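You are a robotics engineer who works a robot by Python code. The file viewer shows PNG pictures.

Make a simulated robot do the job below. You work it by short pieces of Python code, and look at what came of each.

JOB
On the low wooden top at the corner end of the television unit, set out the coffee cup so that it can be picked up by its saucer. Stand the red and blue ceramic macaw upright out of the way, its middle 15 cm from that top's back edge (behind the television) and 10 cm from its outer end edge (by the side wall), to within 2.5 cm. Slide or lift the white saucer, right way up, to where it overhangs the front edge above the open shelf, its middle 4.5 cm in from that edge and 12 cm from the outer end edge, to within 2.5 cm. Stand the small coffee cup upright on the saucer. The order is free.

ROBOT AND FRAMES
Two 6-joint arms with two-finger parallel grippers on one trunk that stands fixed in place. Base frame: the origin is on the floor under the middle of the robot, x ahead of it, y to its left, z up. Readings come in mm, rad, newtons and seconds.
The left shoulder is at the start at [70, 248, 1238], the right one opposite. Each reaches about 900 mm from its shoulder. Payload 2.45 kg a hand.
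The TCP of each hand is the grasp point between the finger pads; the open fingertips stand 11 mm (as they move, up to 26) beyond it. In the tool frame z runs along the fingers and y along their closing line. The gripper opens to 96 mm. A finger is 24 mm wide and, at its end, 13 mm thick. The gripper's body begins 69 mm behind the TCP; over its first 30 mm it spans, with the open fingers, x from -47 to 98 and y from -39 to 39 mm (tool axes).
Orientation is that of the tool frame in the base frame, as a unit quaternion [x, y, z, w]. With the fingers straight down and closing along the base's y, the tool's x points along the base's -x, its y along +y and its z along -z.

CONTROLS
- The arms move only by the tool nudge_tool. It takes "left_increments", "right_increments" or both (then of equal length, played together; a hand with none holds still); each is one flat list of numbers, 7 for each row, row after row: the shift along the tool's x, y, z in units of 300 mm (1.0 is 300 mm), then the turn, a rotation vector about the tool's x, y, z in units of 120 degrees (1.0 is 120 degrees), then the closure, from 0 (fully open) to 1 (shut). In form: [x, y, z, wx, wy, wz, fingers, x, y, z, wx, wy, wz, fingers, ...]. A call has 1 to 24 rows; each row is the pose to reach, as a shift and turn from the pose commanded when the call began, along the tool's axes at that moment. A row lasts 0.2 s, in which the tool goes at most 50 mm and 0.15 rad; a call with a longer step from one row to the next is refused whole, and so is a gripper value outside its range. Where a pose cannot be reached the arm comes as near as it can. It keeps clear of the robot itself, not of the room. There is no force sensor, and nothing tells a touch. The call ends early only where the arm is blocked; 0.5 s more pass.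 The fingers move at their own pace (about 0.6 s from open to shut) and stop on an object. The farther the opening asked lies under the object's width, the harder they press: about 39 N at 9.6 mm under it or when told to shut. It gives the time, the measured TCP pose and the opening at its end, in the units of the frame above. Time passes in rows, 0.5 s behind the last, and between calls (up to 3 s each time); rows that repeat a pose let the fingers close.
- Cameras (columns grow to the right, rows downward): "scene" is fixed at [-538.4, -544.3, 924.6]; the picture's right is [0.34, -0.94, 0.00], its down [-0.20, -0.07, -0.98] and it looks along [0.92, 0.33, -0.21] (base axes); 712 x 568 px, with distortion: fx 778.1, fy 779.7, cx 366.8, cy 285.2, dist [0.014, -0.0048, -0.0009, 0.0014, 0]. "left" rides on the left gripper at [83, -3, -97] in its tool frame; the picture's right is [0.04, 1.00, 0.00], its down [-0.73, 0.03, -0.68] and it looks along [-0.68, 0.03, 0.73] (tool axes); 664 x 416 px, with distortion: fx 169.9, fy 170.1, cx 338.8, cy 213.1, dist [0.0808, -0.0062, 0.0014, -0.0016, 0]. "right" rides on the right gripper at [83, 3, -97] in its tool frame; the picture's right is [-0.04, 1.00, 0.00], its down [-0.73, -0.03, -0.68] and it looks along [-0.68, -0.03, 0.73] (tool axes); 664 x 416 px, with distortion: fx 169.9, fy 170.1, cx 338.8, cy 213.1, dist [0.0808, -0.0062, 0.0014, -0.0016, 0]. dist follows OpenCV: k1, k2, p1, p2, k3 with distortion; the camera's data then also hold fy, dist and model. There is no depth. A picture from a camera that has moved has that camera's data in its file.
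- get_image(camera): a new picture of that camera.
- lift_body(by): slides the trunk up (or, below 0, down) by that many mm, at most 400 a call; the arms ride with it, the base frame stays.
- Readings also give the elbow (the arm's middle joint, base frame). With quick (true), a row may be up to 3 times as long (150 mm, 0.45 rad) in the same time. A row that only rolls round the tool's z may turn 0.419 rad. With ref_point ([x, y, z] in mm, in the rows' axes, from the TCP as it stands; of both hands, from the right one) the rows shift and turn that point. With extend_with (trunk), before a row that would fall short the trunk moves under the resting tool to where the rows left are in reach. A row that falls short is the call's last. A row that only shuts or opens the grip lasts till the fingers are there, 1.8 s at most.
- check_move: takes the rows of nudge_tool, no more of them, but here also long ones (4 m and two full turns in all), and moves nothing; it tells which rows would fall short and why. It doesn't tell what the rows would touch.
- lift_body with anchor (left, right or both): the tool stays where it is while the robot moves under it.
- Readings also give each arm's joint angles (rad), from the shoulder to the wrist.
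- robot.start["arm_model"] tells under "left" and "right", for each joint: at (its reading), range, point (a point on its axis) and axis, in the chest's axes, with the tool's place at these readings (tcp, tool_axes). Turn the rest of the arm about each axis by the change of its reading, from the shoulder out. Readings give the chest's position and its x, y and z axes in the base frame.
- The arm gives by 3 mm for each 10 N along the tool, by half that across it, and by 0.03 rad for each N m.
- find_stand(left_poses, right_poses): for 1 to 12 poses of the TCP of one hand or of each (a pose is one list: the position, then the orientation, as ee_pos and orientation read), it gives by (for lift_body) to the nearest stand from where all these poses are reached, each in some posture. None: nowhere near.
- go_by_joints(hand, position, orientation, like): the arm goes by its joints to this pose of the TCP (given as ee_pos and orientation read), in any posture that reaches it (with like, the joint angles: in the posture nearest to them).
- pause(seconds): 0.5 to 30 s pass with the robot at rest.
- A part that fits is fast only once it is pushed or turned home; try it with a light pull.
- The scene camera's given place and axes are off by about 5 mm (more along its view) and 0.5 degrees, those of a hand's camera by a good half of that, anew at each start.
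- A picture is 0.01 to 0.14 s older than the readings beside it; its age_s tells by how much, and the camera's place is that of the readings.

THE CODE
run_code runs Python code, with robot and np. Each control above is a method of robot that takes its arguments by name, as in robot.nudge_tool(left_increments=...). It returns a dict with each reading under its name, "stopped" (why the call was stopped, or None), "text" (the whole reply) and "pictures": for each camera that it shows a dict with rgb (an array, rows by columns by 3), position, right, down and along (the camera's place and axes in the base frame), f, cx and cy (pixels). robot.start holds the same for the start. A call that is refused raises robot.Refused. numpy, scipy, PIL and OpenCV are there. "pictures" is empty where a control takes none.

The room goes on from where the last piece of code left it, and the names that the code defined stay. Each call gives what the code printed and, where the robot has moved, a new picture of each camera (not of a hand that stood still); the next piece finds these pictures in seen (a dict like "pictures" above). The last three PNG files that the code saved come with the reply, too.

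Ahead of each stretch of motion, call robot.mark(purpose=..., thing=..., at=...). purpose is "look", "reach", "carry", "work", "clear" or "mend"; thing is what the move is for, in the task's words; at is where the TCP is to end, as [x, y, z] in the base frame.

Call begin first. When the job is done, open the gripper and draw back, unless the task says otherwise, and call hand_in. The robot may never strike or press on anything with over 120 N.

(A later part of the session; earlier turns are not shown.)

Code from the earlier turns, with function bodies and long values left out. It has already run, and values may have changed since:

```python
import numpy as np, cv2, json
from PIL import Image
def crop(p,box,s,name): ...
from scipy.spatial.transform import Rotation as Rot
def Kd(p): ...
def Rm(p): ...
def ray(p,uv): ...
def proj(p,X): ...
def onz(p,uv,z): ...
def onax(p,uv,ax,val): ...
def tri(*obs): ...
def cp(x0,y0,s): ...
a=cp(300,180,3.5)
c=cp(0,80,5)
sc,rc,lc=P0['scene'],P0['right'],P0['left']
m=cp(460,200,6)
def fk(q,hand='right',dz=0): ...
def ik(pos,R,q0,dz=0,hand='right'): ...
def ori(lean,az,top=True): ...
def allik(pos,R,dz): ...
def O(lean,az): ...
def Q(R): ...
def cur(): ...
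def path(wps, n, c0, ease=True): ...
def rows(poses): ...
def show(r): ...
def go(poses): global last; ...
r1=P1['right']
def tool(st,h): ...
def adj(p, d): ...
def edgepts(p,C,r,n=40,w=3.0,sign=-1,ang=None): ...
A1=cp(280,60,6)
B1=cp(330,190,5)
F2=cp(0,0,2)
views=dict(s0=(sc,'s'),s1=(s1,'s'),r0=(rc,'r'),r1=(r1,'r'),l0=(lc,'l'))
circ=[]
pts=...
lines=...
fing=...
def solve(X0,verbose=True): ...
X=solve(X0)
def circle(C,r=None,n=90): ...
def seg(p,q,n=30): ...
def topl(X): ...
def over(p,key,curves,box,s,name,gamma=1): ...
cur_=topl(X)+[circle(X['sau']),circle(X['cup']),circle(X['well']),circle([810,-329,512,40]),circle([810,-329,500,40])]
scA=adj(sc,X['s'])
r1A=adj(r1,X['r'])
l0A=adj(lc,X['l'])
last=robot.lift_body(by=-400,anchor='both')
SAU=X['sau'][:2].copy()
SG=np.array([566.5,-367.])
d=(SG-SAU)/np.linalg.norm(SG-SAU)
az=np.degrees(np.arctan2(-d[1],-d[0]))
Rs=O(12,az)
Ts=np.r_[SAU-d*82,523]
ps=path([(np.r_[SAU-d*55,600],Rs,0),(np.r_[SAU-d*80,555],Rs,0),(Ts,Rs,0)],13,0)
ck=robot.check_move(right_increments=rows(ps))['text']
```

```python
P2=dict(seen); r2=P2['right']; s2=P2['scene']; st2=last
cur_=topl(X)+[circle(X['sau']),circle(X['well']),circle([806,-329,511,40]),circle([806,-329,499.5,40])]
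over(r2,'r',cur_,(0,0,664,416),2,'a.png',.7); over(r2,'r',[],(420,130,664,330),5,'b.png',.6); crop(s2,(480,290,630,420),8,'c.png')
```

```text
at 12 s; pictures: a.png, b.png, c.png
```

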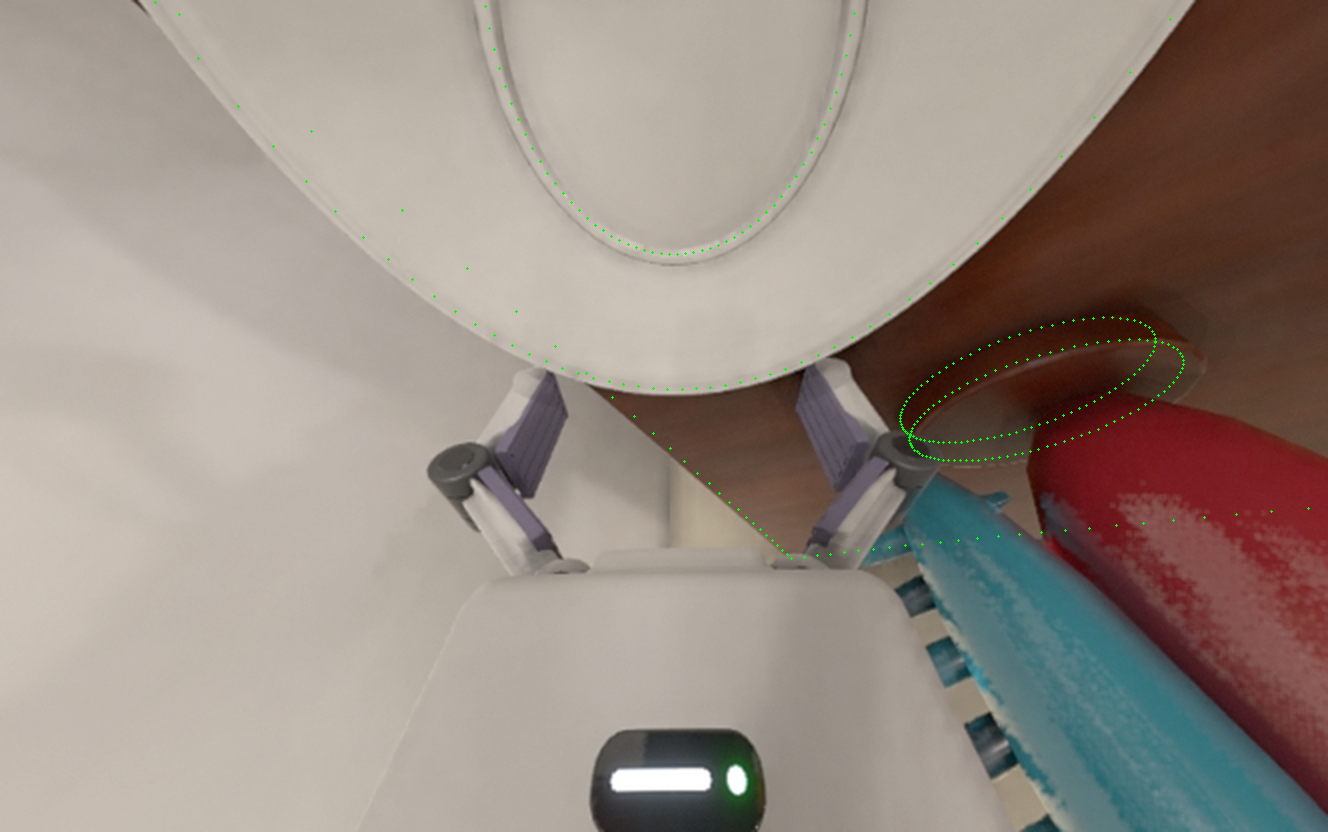

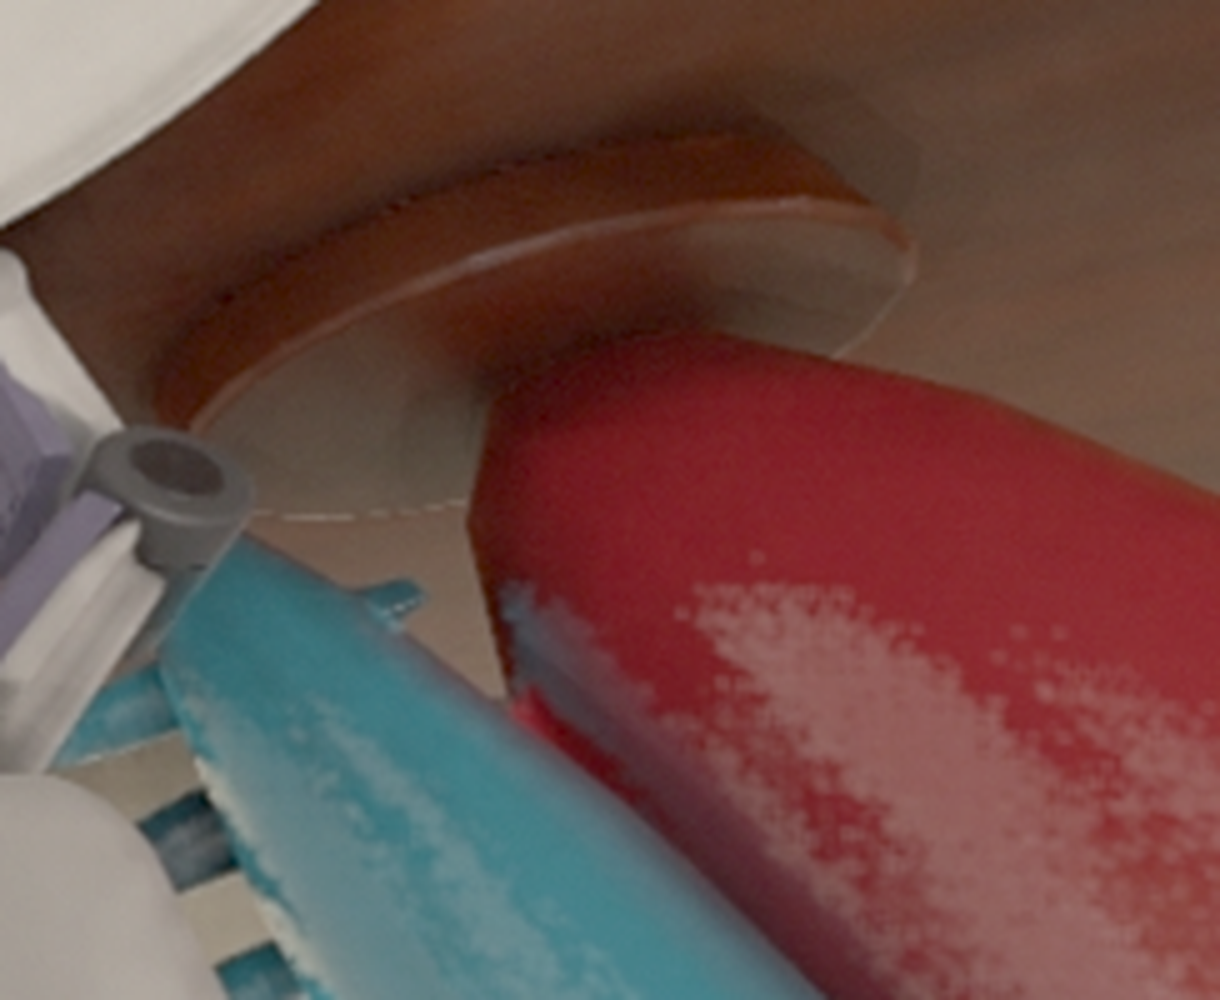

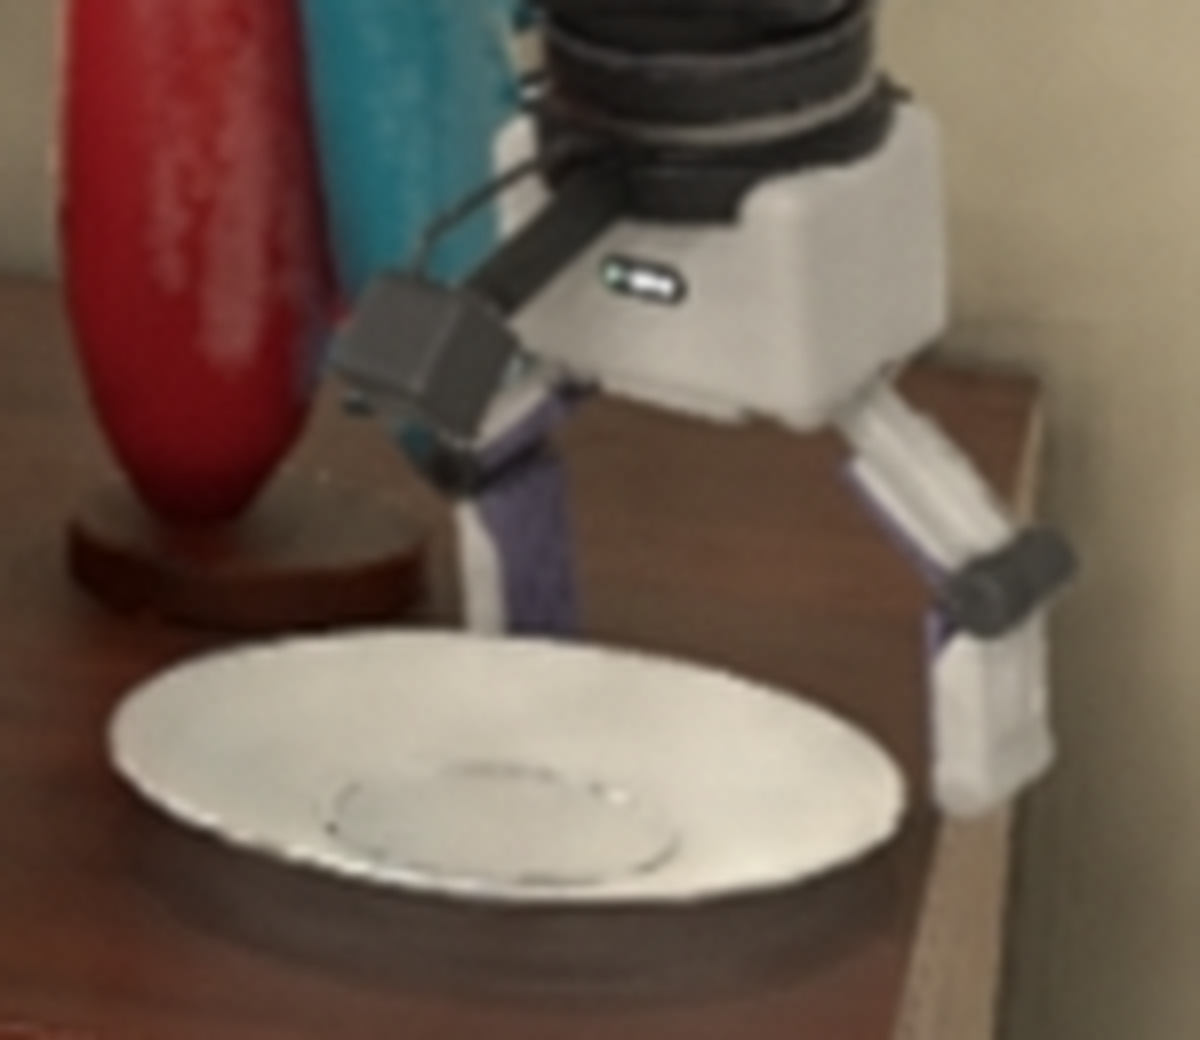

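```python
views['r2']=(r2,'r'); views['s2']=(s2,'s'); B2=cp(420,130,5); C2=cp(480,290,8)
circ.append(('r2','sau',np.array([F2(*q) for q in[(140,2),(262,141),(400,272),(540,362),(670,394),(800,367),(940,283),(1080,143),(1195,2)]])))
circ.append(('r2','well',np.array([F2(*q) for q in[(483,10),(510,110),(570,203),(672,257),(770,213),(832,115),(858,10)]])))
circ.append(('r2','mb',np.array([B2(*q) for q in[(200,425),(300,345),(480,262),(650,215),(800,203),(900,240),(905,290),(840,355),(450,505),(300,517)]])))
circ.append(('s0','mb',np.array([m(*q) for q in[(170,932),(200,957),(290,972),(380,974),(440,950)]])))
circ.append(('r1','mb',np.array([B1(*q) for q in[(335,83),(295,105),(275,135)]])))
lines+= [('r2','side',F2(592,386)),('r2','side',F2(770,545))]
fing+=[('s2',tool(st2,'right'),'k',-1,C2(975,605)),('s2',tool(st2,'right'),'t',-1,C2(960,815))]
X['mb']=np.array([806,-329,511,41.]); X=solve(X)
r2A=adj(r2,X['r']); MB=X['mb']
bot=onz(r2A,np.array([B2(*q) for q in[(165,365),(300,250),(480,175),(650,135),(740,128)]]),X['top'][4]); print('base bottom radii',np.linalg.norm(bot[:,:2]-MB[:2],axis=1))
SG=np.array([X['top'][0]+45,X['top'][2]+117]); print(SG,np.linalg.norm(SG-X['cup'][:2]))
Te=np.r_[SG-d*70.6,522.5]
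ps=path([(Te,Rs,0)],13,0)
ck=robot.check_move(right_increments=rows(ps))['text']; print(Te,ck)
if 'short' not in ck and abs(X['top'][4]-500)<4:
    robot.mark(purpose='carry',thing='white saucer',at=Te.tolist()); go(ps)
```

```text
s [-3.08 -1.28  1.52  0.17  0.01  0.48] +- [1.42 1.43 1.41 0.07 0.08 0.06]
r [-0.75  3.61 -4.59 -0.04 -0.12  0.2 ] +- [0.34 0.82 1.02 0.06 0.07 0.14]
l [ 1.54 -5.68 -4.85  0.06  0.25  0.07] +- [0.54 0.96 1.1  0.24 0.18 0.19]
top [ 519.37 1032.76 -483.66  -89.84  501.85   -0.12] +- [1.36 3.82 0.9  1.56 0.93 0.15]
sau [ 638.87 -405.2   522.34   75.31] +- [1.17 0.52 0.73 0.3 ]
cup [ 587.84 -261.23  561.43   31.4 ] +- [1.56 0.66 0.88 0.3 ]
well [ 638.65 -405.41  509.1    33.16] +- [1.12 0.51 0.79 0.19]
k [ 14.27  61.48 -37.26] +- [1.15 0.35 0.65]
t [54.97] +- [0.61]
mb [ 801.19 -327.7   514.92   40.79] +- [2.58 0.95 1.13 0.55]
[1.0, 1.5, 1.9, 0.4, 2.6, 1.2, 0.5, 0.7, 2.5, 0.6, 0.7, 0.7, 0.3, 0.9, 0.0, 1.5, 0.3, 0.1, 0.1, 0.0, 0.7, 2.2, 0.7, 0.4, 0.5, 0.8, 0.7, 1.0, 2.0, 1.0, 1.2, 0.8, 2.6, 1.7, 2.1, 2.2, 3.1, 0.5, 0.3, 0.5, 0.4, 0.6, 0.5, 0.7, 0.1, 0.1, 0.3, 0.8, 0.3, 0.5, 0.3, 0.4, 0.2, 0.3, 0.6, 0.4]
base bottom radii [40.85 41.87 41.64 42.12 42.62]
[ 564.37 -366.66] 108.01056007511654
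[ 626.99 -399.26  522.5 ] every row is in reach
stopped None t 15.0
  right_ee_pos [624.1, -399.0, 521.6]
  right_orientation [0.234, 0.966, -0.023, 0.105]
  right_opening 96.1
  right_joint angles [2.056, 0.316, 0.0, 1.524, -0.564, -0.342, 0.695]
  right_elbow [398.1, -366.2, 978.5]
  left_ee_pos [564.1, 247.5, 775.1]
  chest position [4.1, -1.0, 840.2]
at 15 s; pictures: scene, right
```

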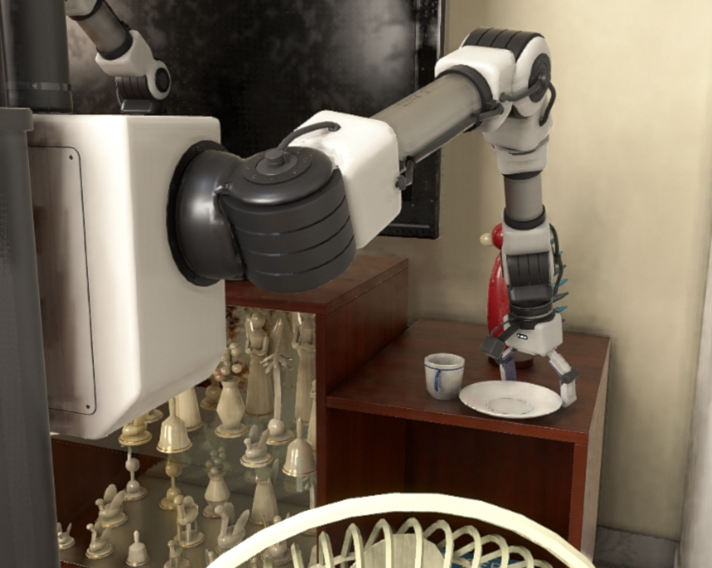

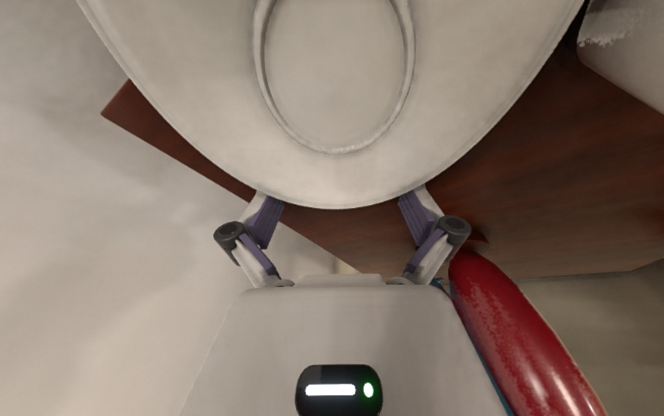

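```python
P3=dict(seen); r3=P3['right']; s3=P3['scene']; st3=last
views['r3']=(r3,'r'); views['s3']=(s3,'s')
X['sau2']=np.array([562,-366.5,522.3,75.3])
circ.append(('s3','sau2',edgepts(adj(s3,X['s']),X['sau2'][:3],75.3,w=3,ang=np.arange(60,300,10))))
circ.append(('r3','sau2',edgepts(adj(r3,X['r']),X['sau2'][:3],75.3,w=10,ang=[-85,-80,-75,-45,-35,-25,-15,-10,20,30,40,50])))
pts.append(('r3','fo',np.array([100.3,114.2]))); lines+=[('r3','front',np.array([128.5,79]))]
X=solve(X)
print('saucer from front/side',X['sau2'][0]-X['top'][0],X['sau2'][1]-X['top'][2])
cur_=topl(X)+[circle(X['sau2']),circle(np.r_[X['sau2'][:2],X['well'][2:]]),circle(X['cup']),circle(X['mb'])]
over(r3,'r',cur_,(0,0,664,416),2,'a.png',.7); over(s3,'s',cur_,(400,310,620,450),6,'b.png',.8)
```

```text
s [-2.43 -1.72  1.95  0.19  0.06  0.48] +- [1.51 1.44 1.53 0.07 0.08 0.06]
r [-0.89  2.85 -5.19 -0.01 -0.17  0.11] +- [0.34 0.79 1.02 0.06 0.07 0.14]
l [ 1.57 -6.24 -5.48  0.02  0.24  0.08] +- [0.53 0.94 1.11 0.24 0.18 0.19]
top [ 519.64 1032.9  -483.87  -90.26  502.16    0.04] +- [0.96 3.59 0.92 1.42 0.84 0.16]
sau [ 638.16 -404.73  522.44   75.07] +- [1.14 0.51 0.73 0.3 ]
cup [ 587.23 -260.86  561.73   31.4 ] +- [1.51 0.65 0.87 0.3 ]
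well [ 637.85 -404.91  509.38   32.98] +- [1.1  0.5  0.79 0.19]
k [ 15.25  61.4  -37.37] +- [1.14 0.36 0.64]
t [54.9] +- [0.62]
mb [ 799.89 -327.48  515.26   40.68] +- [2.51 0.95 1.12 0.55]
sau2 [ 565.04 -368.06  522.13   76.79] +- [1.35 0.59 0.83 0.44]
[1.0, 1.7, 2.1, 1.0, 3.1, 1.0, 0.8, 0.3, 2.1, 1.0, 0.4, 1.8, 1.0, 0.3, 0.9, 0.1, 2.0, 0.3, 0.1, 0.2, 0.1, 0.2, 2.5, 0.1, 0.8, 0.5, 0.7, 0.7, 0.7, 0.9, 2.0, 1.1, 1.5, 0.8, 3.1, 1.8, 2.2, 2.2, 2.7, 2.9, 0.5, 0.7, 0.3, 0.8, 0.8, 0.7, 0.6, 0.6, 0.4, 0.1, 0.3, 0.8, 0.3, 0.5, 0.3, 0.6, 0.3, 0.5, 0.9, 0.6]
saucer from front/side 45.40064375850079 115.81063080266995
at 15 s; pictures: a.png, b.png
```

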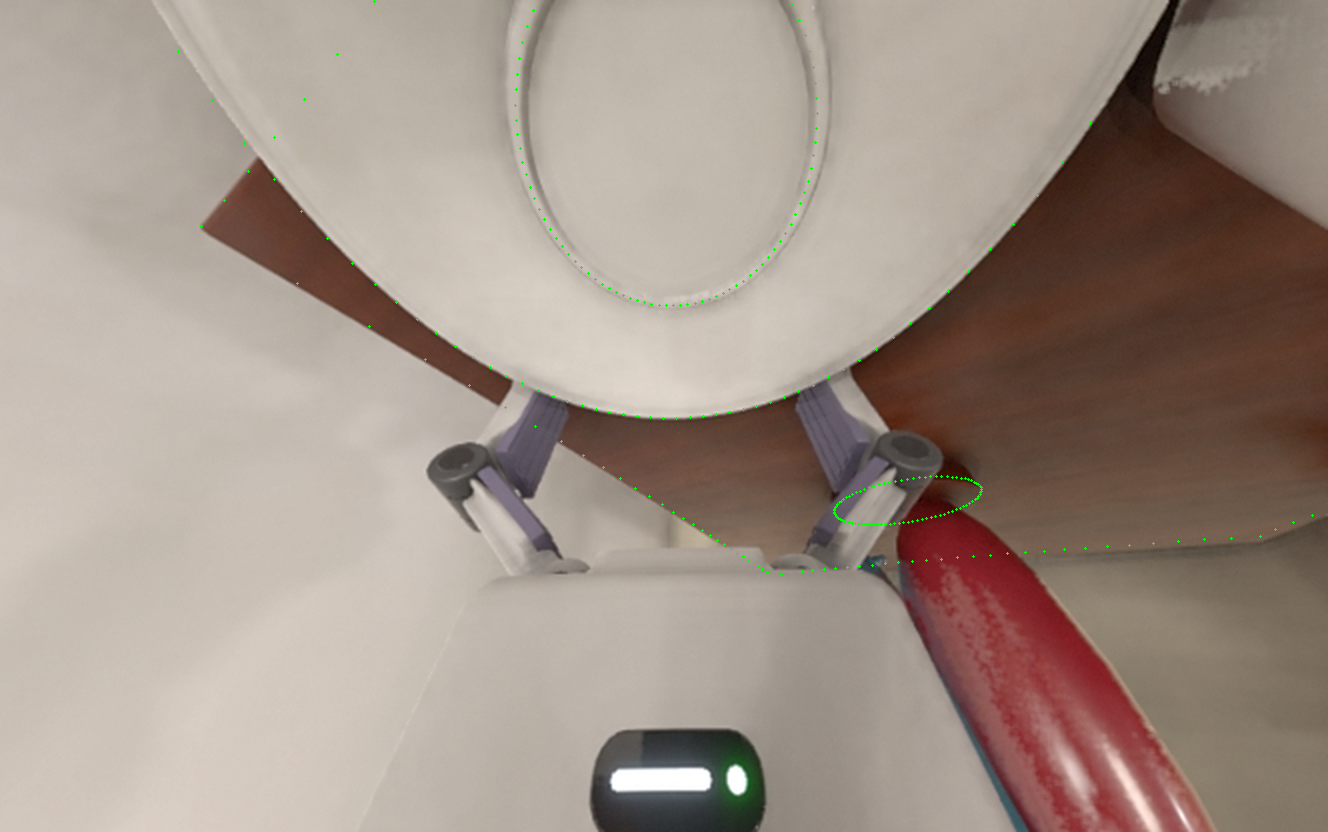

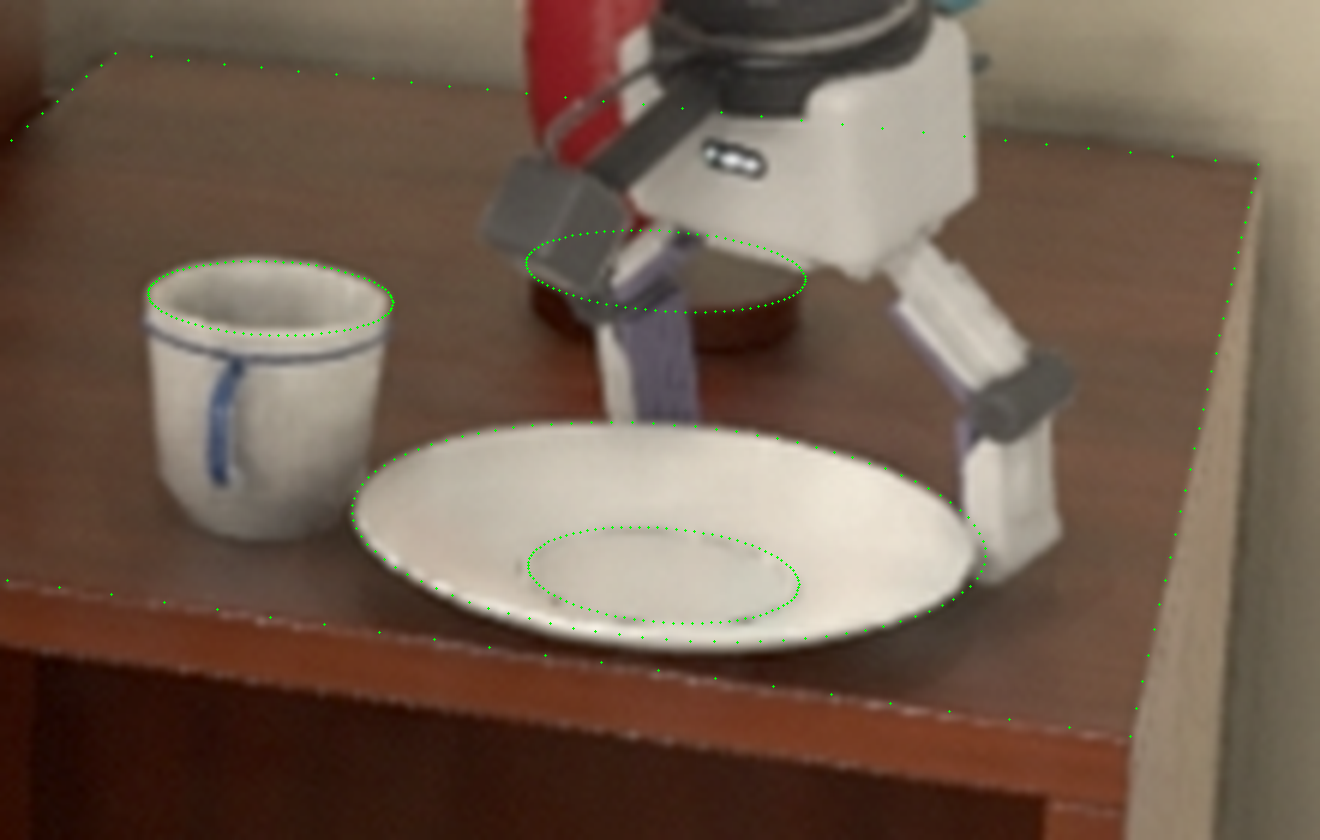

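```python
scA=adj(sc,X['s']); r1A=adj(r1,X['r'])
H,e=tri((scA,a(481,690)),(r1A,A1(1040,145))); CUP=X['cup'][:2].copy(); print('handle',H,e,np.degrees(np.arctan2(*(CUP-H[:2])[::-1])))
Rc=O(0,10); p0,_=cur()
Tc=np.r_[CUP,556]
ps=path([(p0+np.r_[-d*5,25],Rs,0),(np.r_[620,-375,596],O(8,-16),0),(np.r_[592,-280,604],O(0,7),0),(np.r_[CUP,584],Rc,0),(Tc,Rc,0)],15,0)
ck=robot.check_move(right_increments=rows(ps))['text']; print(Tc,ck)
for p,R,_ in ps: print(p.round(), (p+R@[0,55,11]).round(), (p+R@[0,-55,11]).round())
if 'short' not in ck:
    robot.mark(purpose='reach',thing='small coffee cup',at=Tc.tolist()); go(ps)
```

```text
handle [ 539.5 -262.5  548.4] [array([0.3, 0.2]), array([ 0.6, -0.2])] 1.9668483450507857
[ 587.23 -260.86  556.  ] every row is in reach
[ 626. -400.  529.] [ 653. -353.  518.] [ 603. -450.  518.]
[ 628. -401.  539.] [ 655. -354.  528.] [ 605. -451.  528.]
[ 628. -401.  553.] [ 656. -353.  542.] [ 605. -451.  542.]
[ 627. -395.  571.] [ 651. -346.  560.] [ 606. -446.  560.]
[ 623. -385.  589.] [ 643. -333.  578.] [ 606. -437.  578.]
[ 619. -372.  597.] [ 635. -319.  586.] [ 606. -425.  586.]
[ 614. -354.  600.] [ 624. -300.  588.] [ 605. -409.  589.]
[ 607. -332.  602.] [ 612. -277.  591.] [ 604. -387.  591.]
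[ 600. -309.  603.] [ 599. -254.  592.] [ 601. -364.  592.]
[ 594. -289.  604.] [ 589. -234.  593.] [ 600. -344.  593.]
[ 590. -273.  601.] [ 582. -219.  590.] [ 598. -328.  590.]
[ 587. -261.  587.] [ 578. -207.  576.] [ 597. -316.  576.]
[ 587. -261.  575.] [ 578. -207.  564.] [ 597. -315.  564.]
[ 587. -261.  564.] [ 578. -207.  553.] [ 597. -315.  553.]
[ 587. -261.  556.] [ 578. -207.  545.] [ 597. -315.  545.]
stopped None t 19.1
  right_ee_pos [588.3, -261.0, 555.3]
  right_orientation [-0.085, 0.996, 0.0, -0.002]
  right_opening 96.1
  right_joint angles [2.143, 0.033, 0.0, 1.613, -0.035, -0.531, -0.169]
  right_elbow [400.8, -261.1, 1018.4]
  left_ee_pos [564.2, 247.9, 774.9]
  chest position [4.2, -0.6, 840.2]
at 19 s; pictures: scene, right
```

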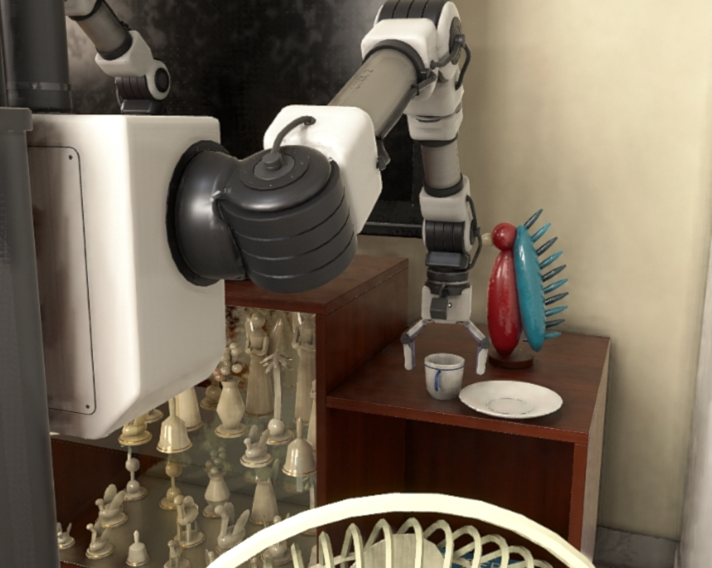

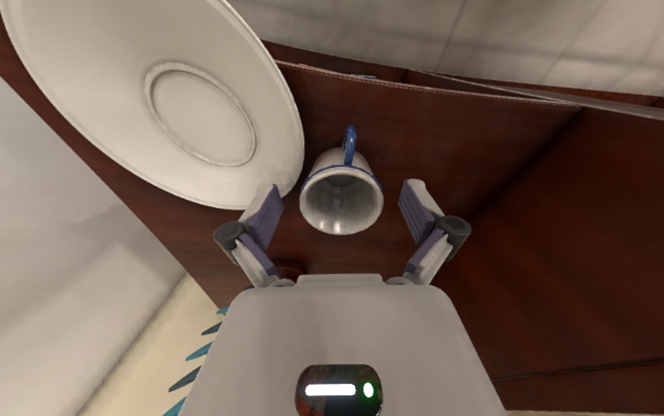

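```python
P4=dict(seen); r4=P4['right']; s4=P4['scene']; st4=last
cur_=topl(X)+[circle(X['sau2']),circle(np.r_[X['sau2'][:2],X['well'][2:]]),circle(X['cup']),circle(X['mb'])]
over(r4,'r',cur_,(100,30,480,290),3.5,'a.png',.8); over(s4,'s',cur_,(390,290,620,450),6,'b.png',.8); crop(s4,(470,195,590,380),6,'c.png')
```

```text
at 19 s; pictures: a.png, b.png, c.png
```

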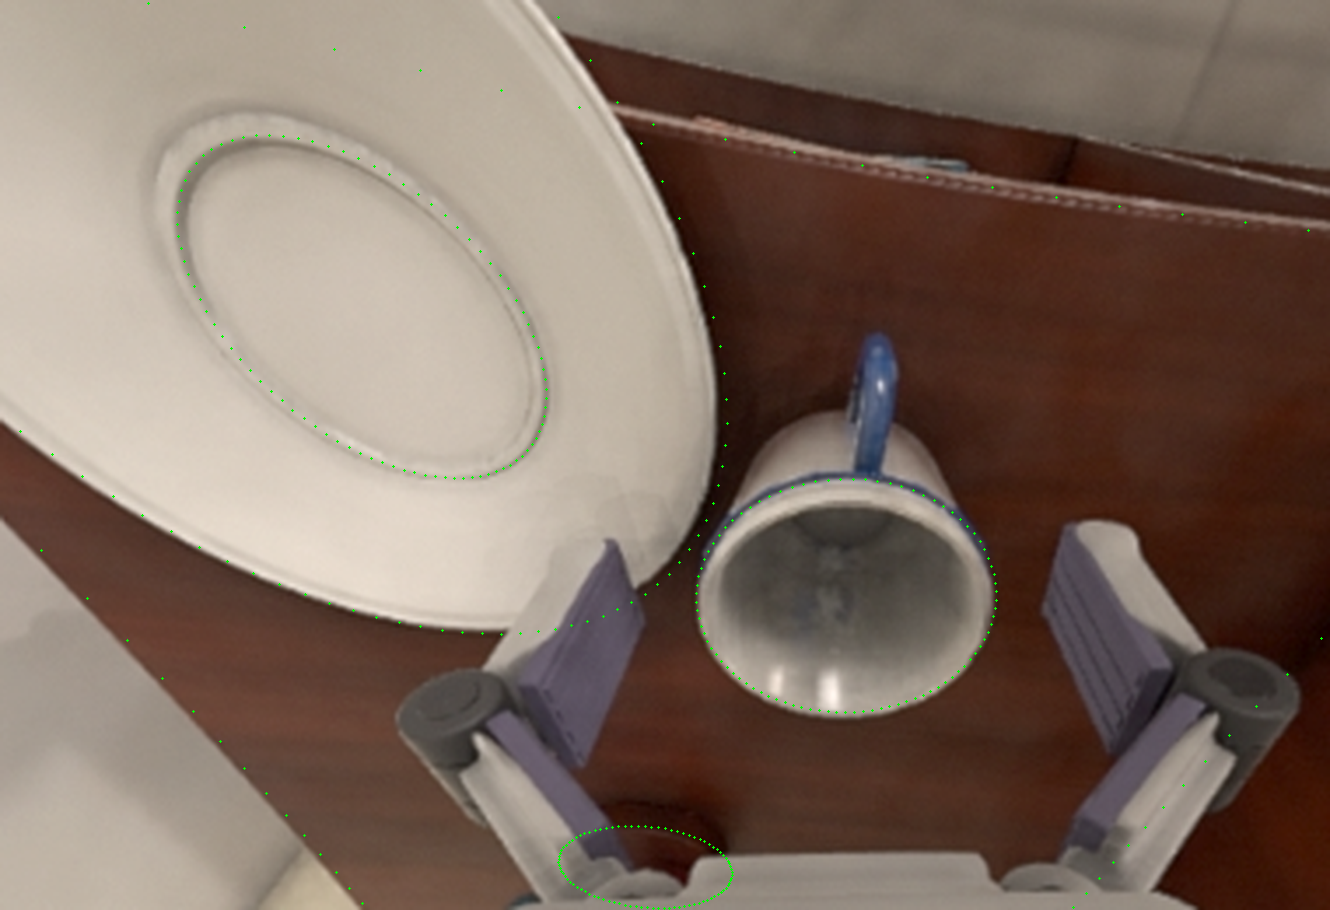

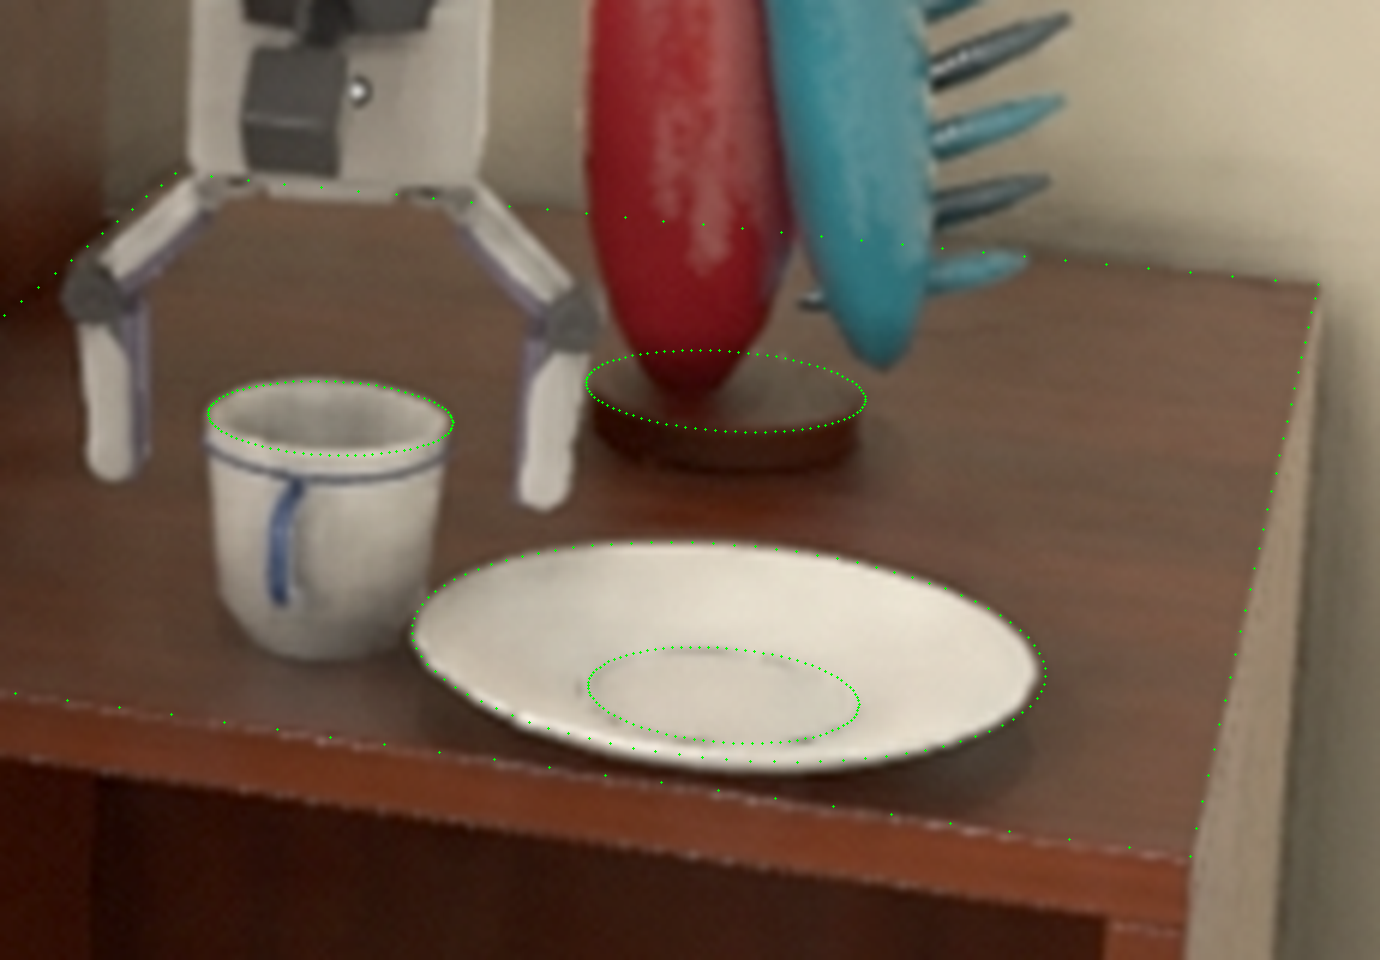

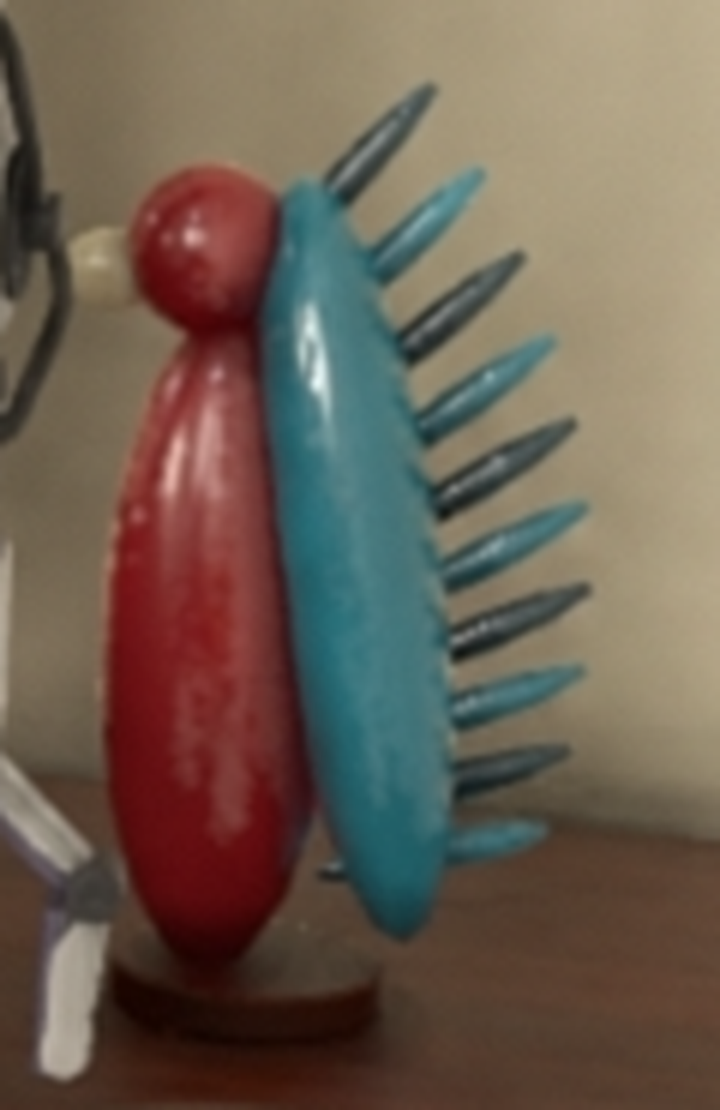

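```python
views['r4']=(r4,'r'); views['s4']=(s4,'s'); A4=cp(100,30,3.5); B4=cp(390,290,6)
circ.append(('r4','cup',np.array([A4(*q) for q in[(697,600),(720,530),(790,485),(850,477),(930,495),(985,550),(996,600),(970,670),(900,710),(840,717),(770,700),(715,660)]])))
circ.append(('r4','sau2',np.array([A4(*q) for q in[(530,0),(607,100),(680,240),(716,400),(700,520),(660,578),(470,632),(300,595),(130,510),(0,420)]])))
circ.append(('r4','well2',np.array([A4(*q) for q in[(170,200),(200,140),(270,125),(380,165),(480,245),(540,360),(530,440),(460,472),(350,442),(240,358),(185,280)]])))
circ.append(('s4','well2',np.array([B4(*q) for q in[(582,688),(710,650),(775,658),(805,740),(690,740)]])))
lines+=[('r4','front',A4(700,133)),('r4','front',A4(1200,221)),('r4','side',A4(5,525)),('r4','side',A4(360,908))]
fing+=[('s4',tool(st4,'right'),'k',1,B4(92,293)),('s4',tool(st4,'right'),'k',-1,B4(566,322)),('s4',tool(st4,'right'),'t',1,B4(110,482)),('s4',tool(st4,'right'),'t',-1,B4(542,510))]
X['well2']=np.r_[X['sau2'][:2],X['well'][2:]]; X=solve(X)
W=(X['well2'][:2]+X['sau2'][:2])/2; print('well',W)
p0,_=cur()
robot.mark(purpose='reach',thing='small coffee cup',at=p0.tolist())
go([(p0,cur()[1],0.42)])
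print(last['right_opening'])
```

```text
s [-2.6  -1.79  2.51  0.19  0.01  0.51] +- [1.39 1.42 1.46 0.07 0.07 0.06]
r [-0.86  3.47 -3.9   0.01 -0.17  0.04] +- [0.26 0.57 0.51 0.05 0.05 0.07]
l [ 1.67 -5.4  -4.25  0.04  0.31  0.08] +- [0.54 0.77 0.72 0.24 0.19 0.2 ]
top [ 520.97 1033.89 -484.41  -90.45  502.32   -0.03] +- [0.42 3.32 0.73 1.21 0.77 0.09]
sau [ 639.42 -405.23  522.33   74.97] +- [0.56 0.34 0.65 0.29]
cup [ 588.76 -260.95  561.42   31.78] +- [0.84 0.33 0.78 0.27]
well [ 639.11 -405.47  509.35   32.92] +- [0.49 0.32 0.72 0.18]
k [ 14.21  61.04 -37.41] +- [0.74 0.38 0.58]
t [55.02] +- [0.52]
mb [ 801.23 -328.15  515.2    40.66] +- [1.99 0.79 1.04 0.51]
sau2 [ 566.51 -368.68  522.19   76.28] +- [0.63 0.39 0.67 0.33]
well2 [ 564.64 -367.77  509.42   32.87] +- [0.6  0.43 0.68 0.21]
[1.0, 1.3, 1.8, 1.0, 3.2, 1.5, 0.6, 0.5, 2.2, 1.0, 0.4, 1.0, 1.2, 0.4, 1.0, 0.4, 2.4, 0.0, 0.1, 0.2, 0.1, 0.7, 2.2, 0.1, 1.2, 0.7, 1.6, 0.8, 0.9, 0.5, 0.6, 1.7, 0.6, 0.8, 1.7, 1.0, 1.6, 1.0, 3.0, 1.7, 2.3, 2.2, 2.7, 2.5, 0.7, 2.5, 2.0, 1.3, 0.9, 0.3, 1.0, 0.8, 1.3, 0.8, 1.1, 0.9, 1.1, 0.2, 0.3, 0.4, 0.5, 0.7, 0.6, 0.4, 0.1, 0.3, 0.5, 2.2, 2.1, 0.1, 0.3, 0.6]
well [ 565.57 -368.22]
stopped None t 19.9
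  right_ee_pos [587.9, -261.3, 555.1]
  right_orientation [-0.085, 0.996, 0.0, -0.003]
  right_opening 60.9
  right_joint angles [2.142, 0.035, 0.0, 1.613, -0.035, -0.531, -0.169]
  right_elbow [401.9, -260.0, 1020.2]
  left_ee_pos [563.5, 248.9, 774.8]
  chest position [3.6, -0.0, 840.1]
60.9
at 20 s; pictures: scene, right
```

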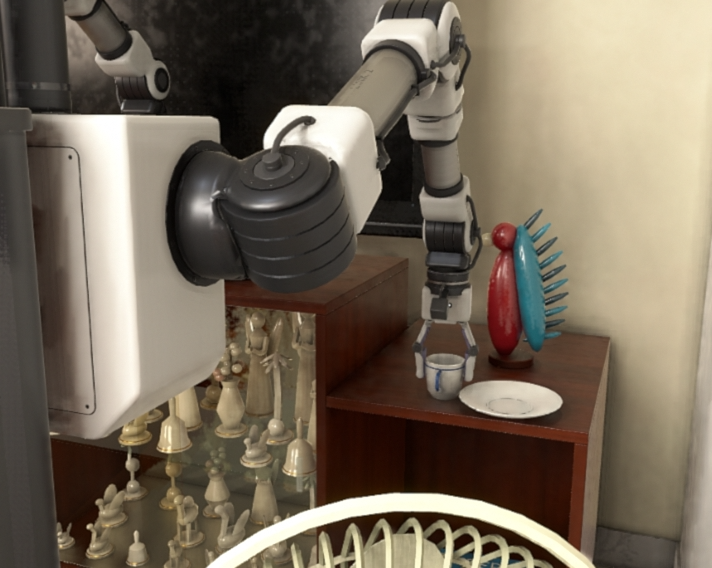

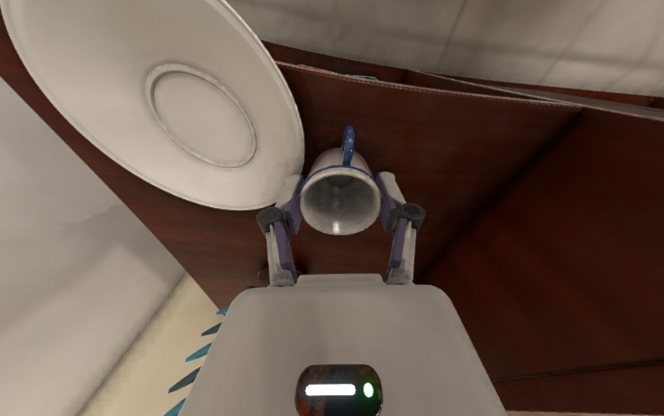

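```python
p0,R0=cur(); Rp=Rot.from_euler('z',-20,degrees=True).as_matrix()@R0
Tp=np.r_[W-[0.8,0],p0[2]+5.5]; Rh=Rot.from_euler('z',-10,degrees=True).as_matrix()@R0
ps=path([(p0+[0,0,28],R0,.42),(np.r_[(p0[:2]+Tp[:2])/2,p0[2]+44],Rh,.42),(Tp+[0,0,24],Rp,.42),(Tp+[0,0,6],Rp,.42)],12,.42)+[(Tp+[0,0,2.5],Rp,.42),(Tp,Rp,.42)]
ck=robot.check_move(right_increments=rows(ps))['text']; print(Tp,ck)
for p,R,_ in ps: print(p.round())
if 'short' not in ck:
    robot.mark(purpose='carry',thing='small coffee cup',at=Tp.tolist()); go(ps)
```

```text
[ 564.77 -368.22  560.6 ] every row is in reach
[ 588. -261.  563.]
[ 588. -261.  574.]
[ 588. -261.  584.]
[ 586. -269.  590.]
[ 582. -288.  596.]
[ 577. -309.  599.]
[ 573. -329.  598.]
[ 569. -350.  595.]
[ 566. -364.  589.]
[ 565. -368.  584.]
[ 565. -368.  574.]
[ 565. -368.  567.]
[ 565. -368.  563.]
[ 565. -368.  561.]
stopped None t 23.2
  right_ee_pos [567.2, -367.1, 562.7]
  right_orientation [0.086, 0.996, 0.001, 0.0]
  right_opening 56.2
  right_joint angles [2.192, 0.318, 0.0, 1.651, -0.356, -0.541, 0.218]
  right_elbow [378.8, -365.9, 1024.6]
  left_ee_pos [563.7, 248.4, 774.9]
  chest position [3.8, -0.5, 840.0]
at 23 s; pictures: scene, right
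```

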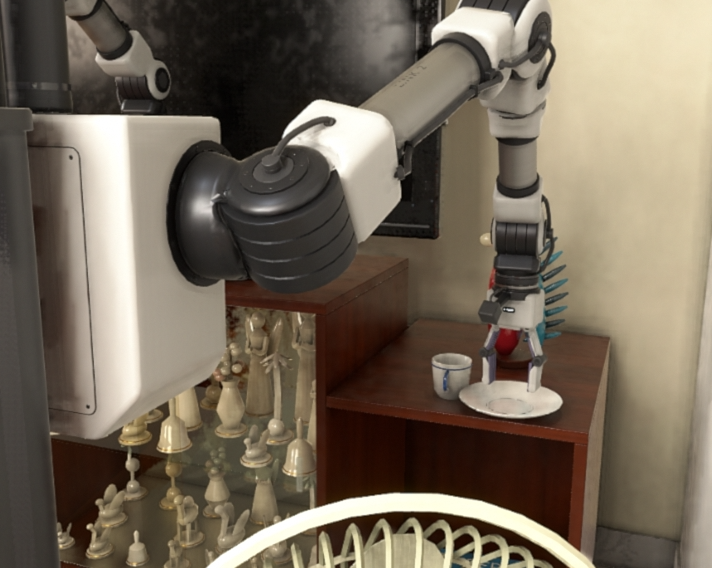

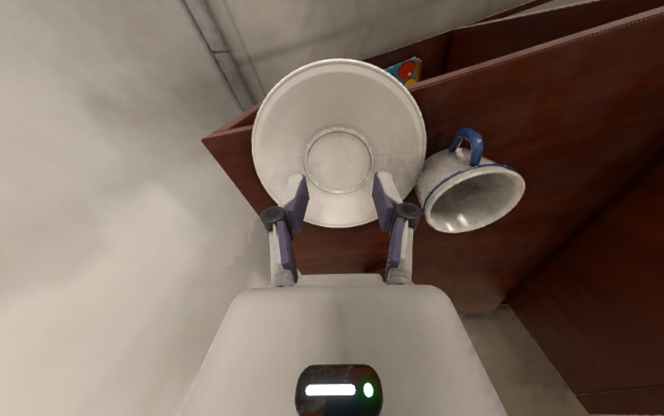

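```python
P5=dict(seen); r5=P5['right']; s5=P5['scene']; st5=last
cur_=topl(X)+[circle(X['sau2']),circle(X['well2']),circle(X['cup'])]
over(r5,'r',cur_,(230,40,550,260),4,'a.png',.8); over(s5,'s',cur_,(400,320,600,440),7,'b.png',.8)
import os; print(sorted(os.listdir('.')))
```

```text
['.link', '.mark', '.new', '.shown', 'a.png', 'b.png', 'c.png', 'now.json', 'pics', 'printed.txt']
at 23 s; pictures: a.png, b.png
```

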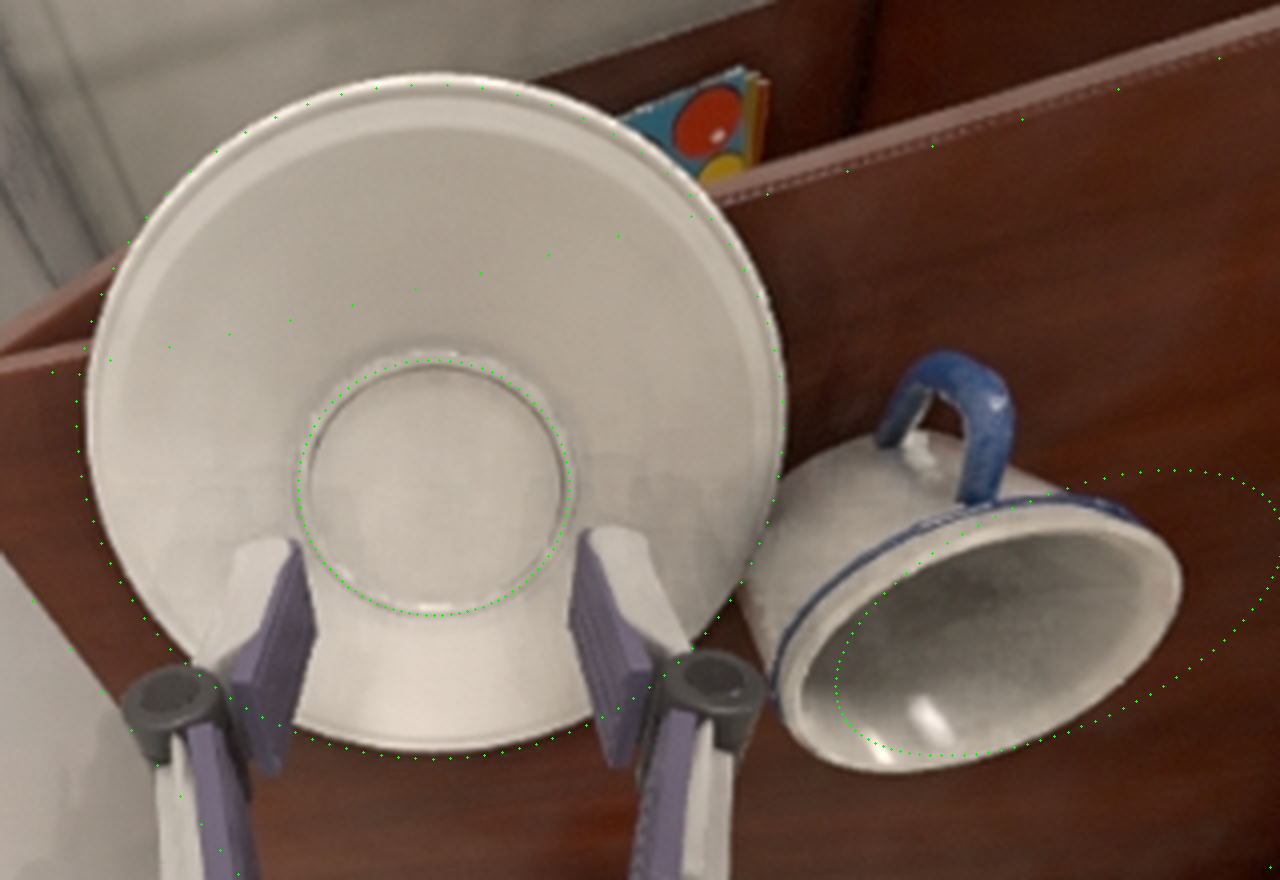

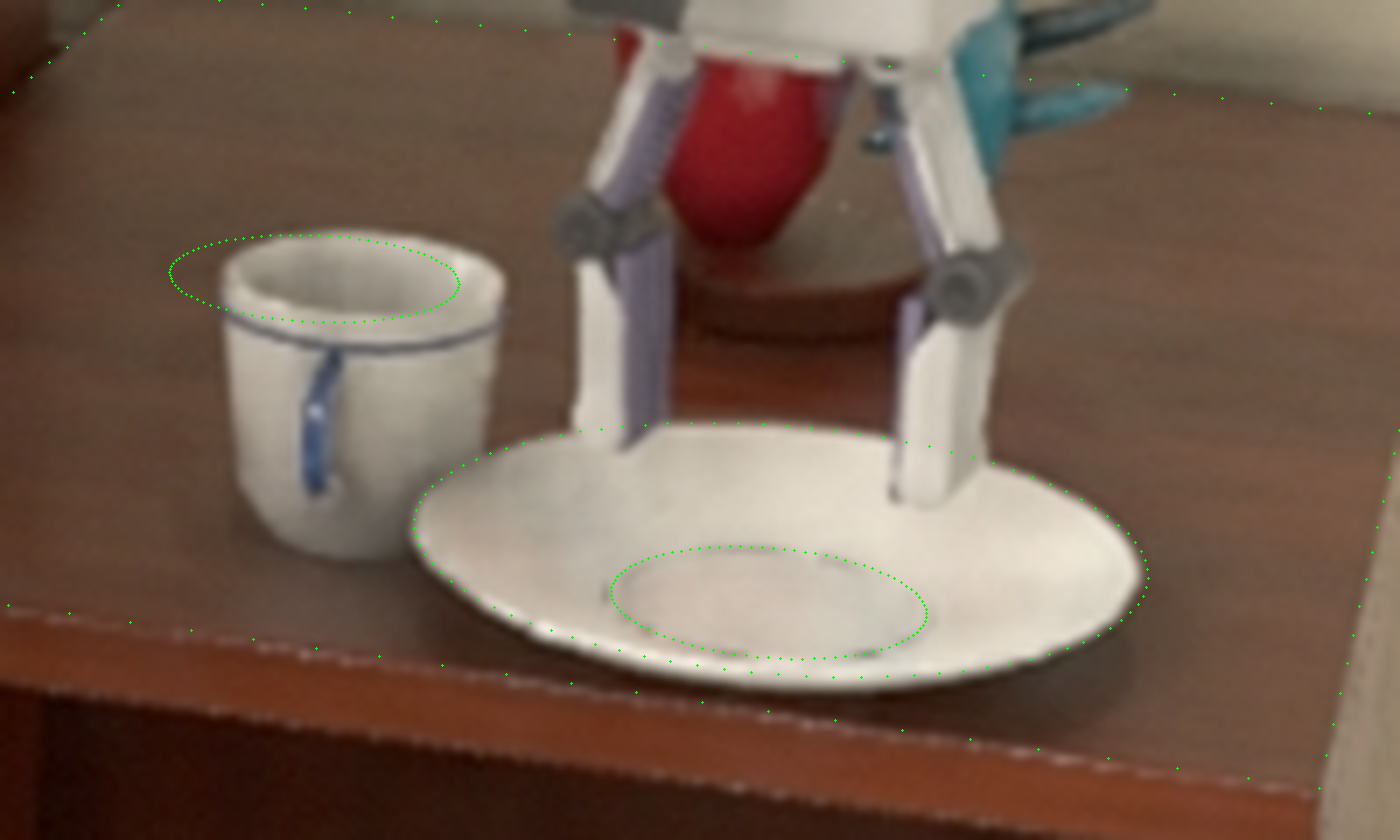

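```python
print(set(repr(p[2]) for p in ps))
views['r5']=(r5,'r'); views['s5']=(s5,'s'); A5=cp(230,40,4); B5=cp(400,320,7)
circ.append(('r5','cup2',np.array([A5(*q) for q in[(778,700),(800,630),(870,560),(960,515),(1060,502),(1140,525),(1181,585),(1150,655),(1070,720),(970,762),(880,771),(810,750)]])))
circ.append(('s5','cup2',np.array([B5(*q) for q in[(222,275),(250,245),(310,231),(380,230),(450,244),(495,268),(505,290)]])))
circ.append(('r5','well2',np.array([A5(*q) for q in[(300,480),(330,400),(435,356),(530,395),(570,480),(535,565),(435,610),(345,575)]])))
circ.append(('r5','sau2',np.array([A5(*q) for q in[(87,420),(140,230),(280,110),(440,72),(600,110),(730,225),(787,420),(750,570),(560,727),(435,750),(320,728),(125,580)]])))
X['cup2']=np.array([592,-270,561.4,31.7]); X=solve(X)
cur_=topl(X)+[circle(X['sau2']),circle(X['well2']),circle(X['cup2'])]
over(r5,'r',cur_,(230,40,550,260),4,'a.png',.8); over(s5,'s',cur_,(400,320,600,440),7,'b.png',.8)
print(np.linalg.norm(X['cup2'][:2]-X['well2'][:2]))
```

```text
{'0.42'}
s [-2.45 -2.33  3.41  0.2   0.02  0.51] +- [1.36 1.45 1.5  0.07 0.07 0.06]
r [-0.72  3.81 -3.93  0.01 -0.14 -0.09] +- [0.25 0.57 0.51 0.05 0.05 0.07]
l [ 1.67 -5.1  -4.25  0.05  0.31  0.08] +- [0.54 0.76 0.72 0.24 0.18 0.2 ]
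top [ 521.07 1034.06 -484.11  -90.41  502.54   -0.08] +- [0.4  3.42 0.69 1.21 0.78 0.09]
sau [ 639.79 -405.08  522.57   75.01] +- [0.55 0.34 0.67 0.28]
cup [ 589.25 -260.74  561.52   31.85] +- [0.83 0.33 0.8  0.27]
well [ 639.43 -405.34  509.57   32.94] +- [0.47 0.32 0.74 0.18]
k [ 13.98  61.04 -37.63] +- [0.7  0.36 0.6 ]
t [54.95] +- [0.52]
mb [ 802.65 -327.91  515.22   40.92] +- [2.01 0.81 1.07 0.53]
sau2 [ 565.75 -367.85  523.2    75.92] +- [0.62 0.35 0.67 0.29]
well2 [ 564.22 -367.32  509.77   32.66] +- [0.59 0.33 0.68 0.19]
cup2 [ 590.63 -272.53  562.93   31.46] +- [1.21 0.74 1.   0.39]
[1.0, 1.3, 1.7, 0.9, 3.3, 1.5, 0.3, 0.3, 2.6, 1.3, 0.4, 0.9, 0.7, 0.2, 0.9, 0.4, 2.3, 0.1, 0.1, 0.2, 0.0, 0.6, 2.5, 0.1, 1.6, 0.6, 1.2, 0.8, 0.8, 0.5, 0.6, 1.5, 0.6, 0.8, 2.4, 1.0, 1.5, 0.9, 3.1, 1.8, 2.5, 2.3, 3.1, 2.5, 1.1, 2.3, 2.6, 1.7, 0.5, 4.9, 1.6, 2.2, 4.4, 0.3, 0.8, 1.0, 1.5, 0.7, 0.8, 0.5, 1.3, 0.1, 0.3, 0.4, 0.8, 0.9, 0.7, 0.3, 0.4, 0.3, 0.5, 2.2, 2.1, 0.3, 0.3, 0.7]
98.40661902408159
at 23 s; pictures: a.png, b.png
```

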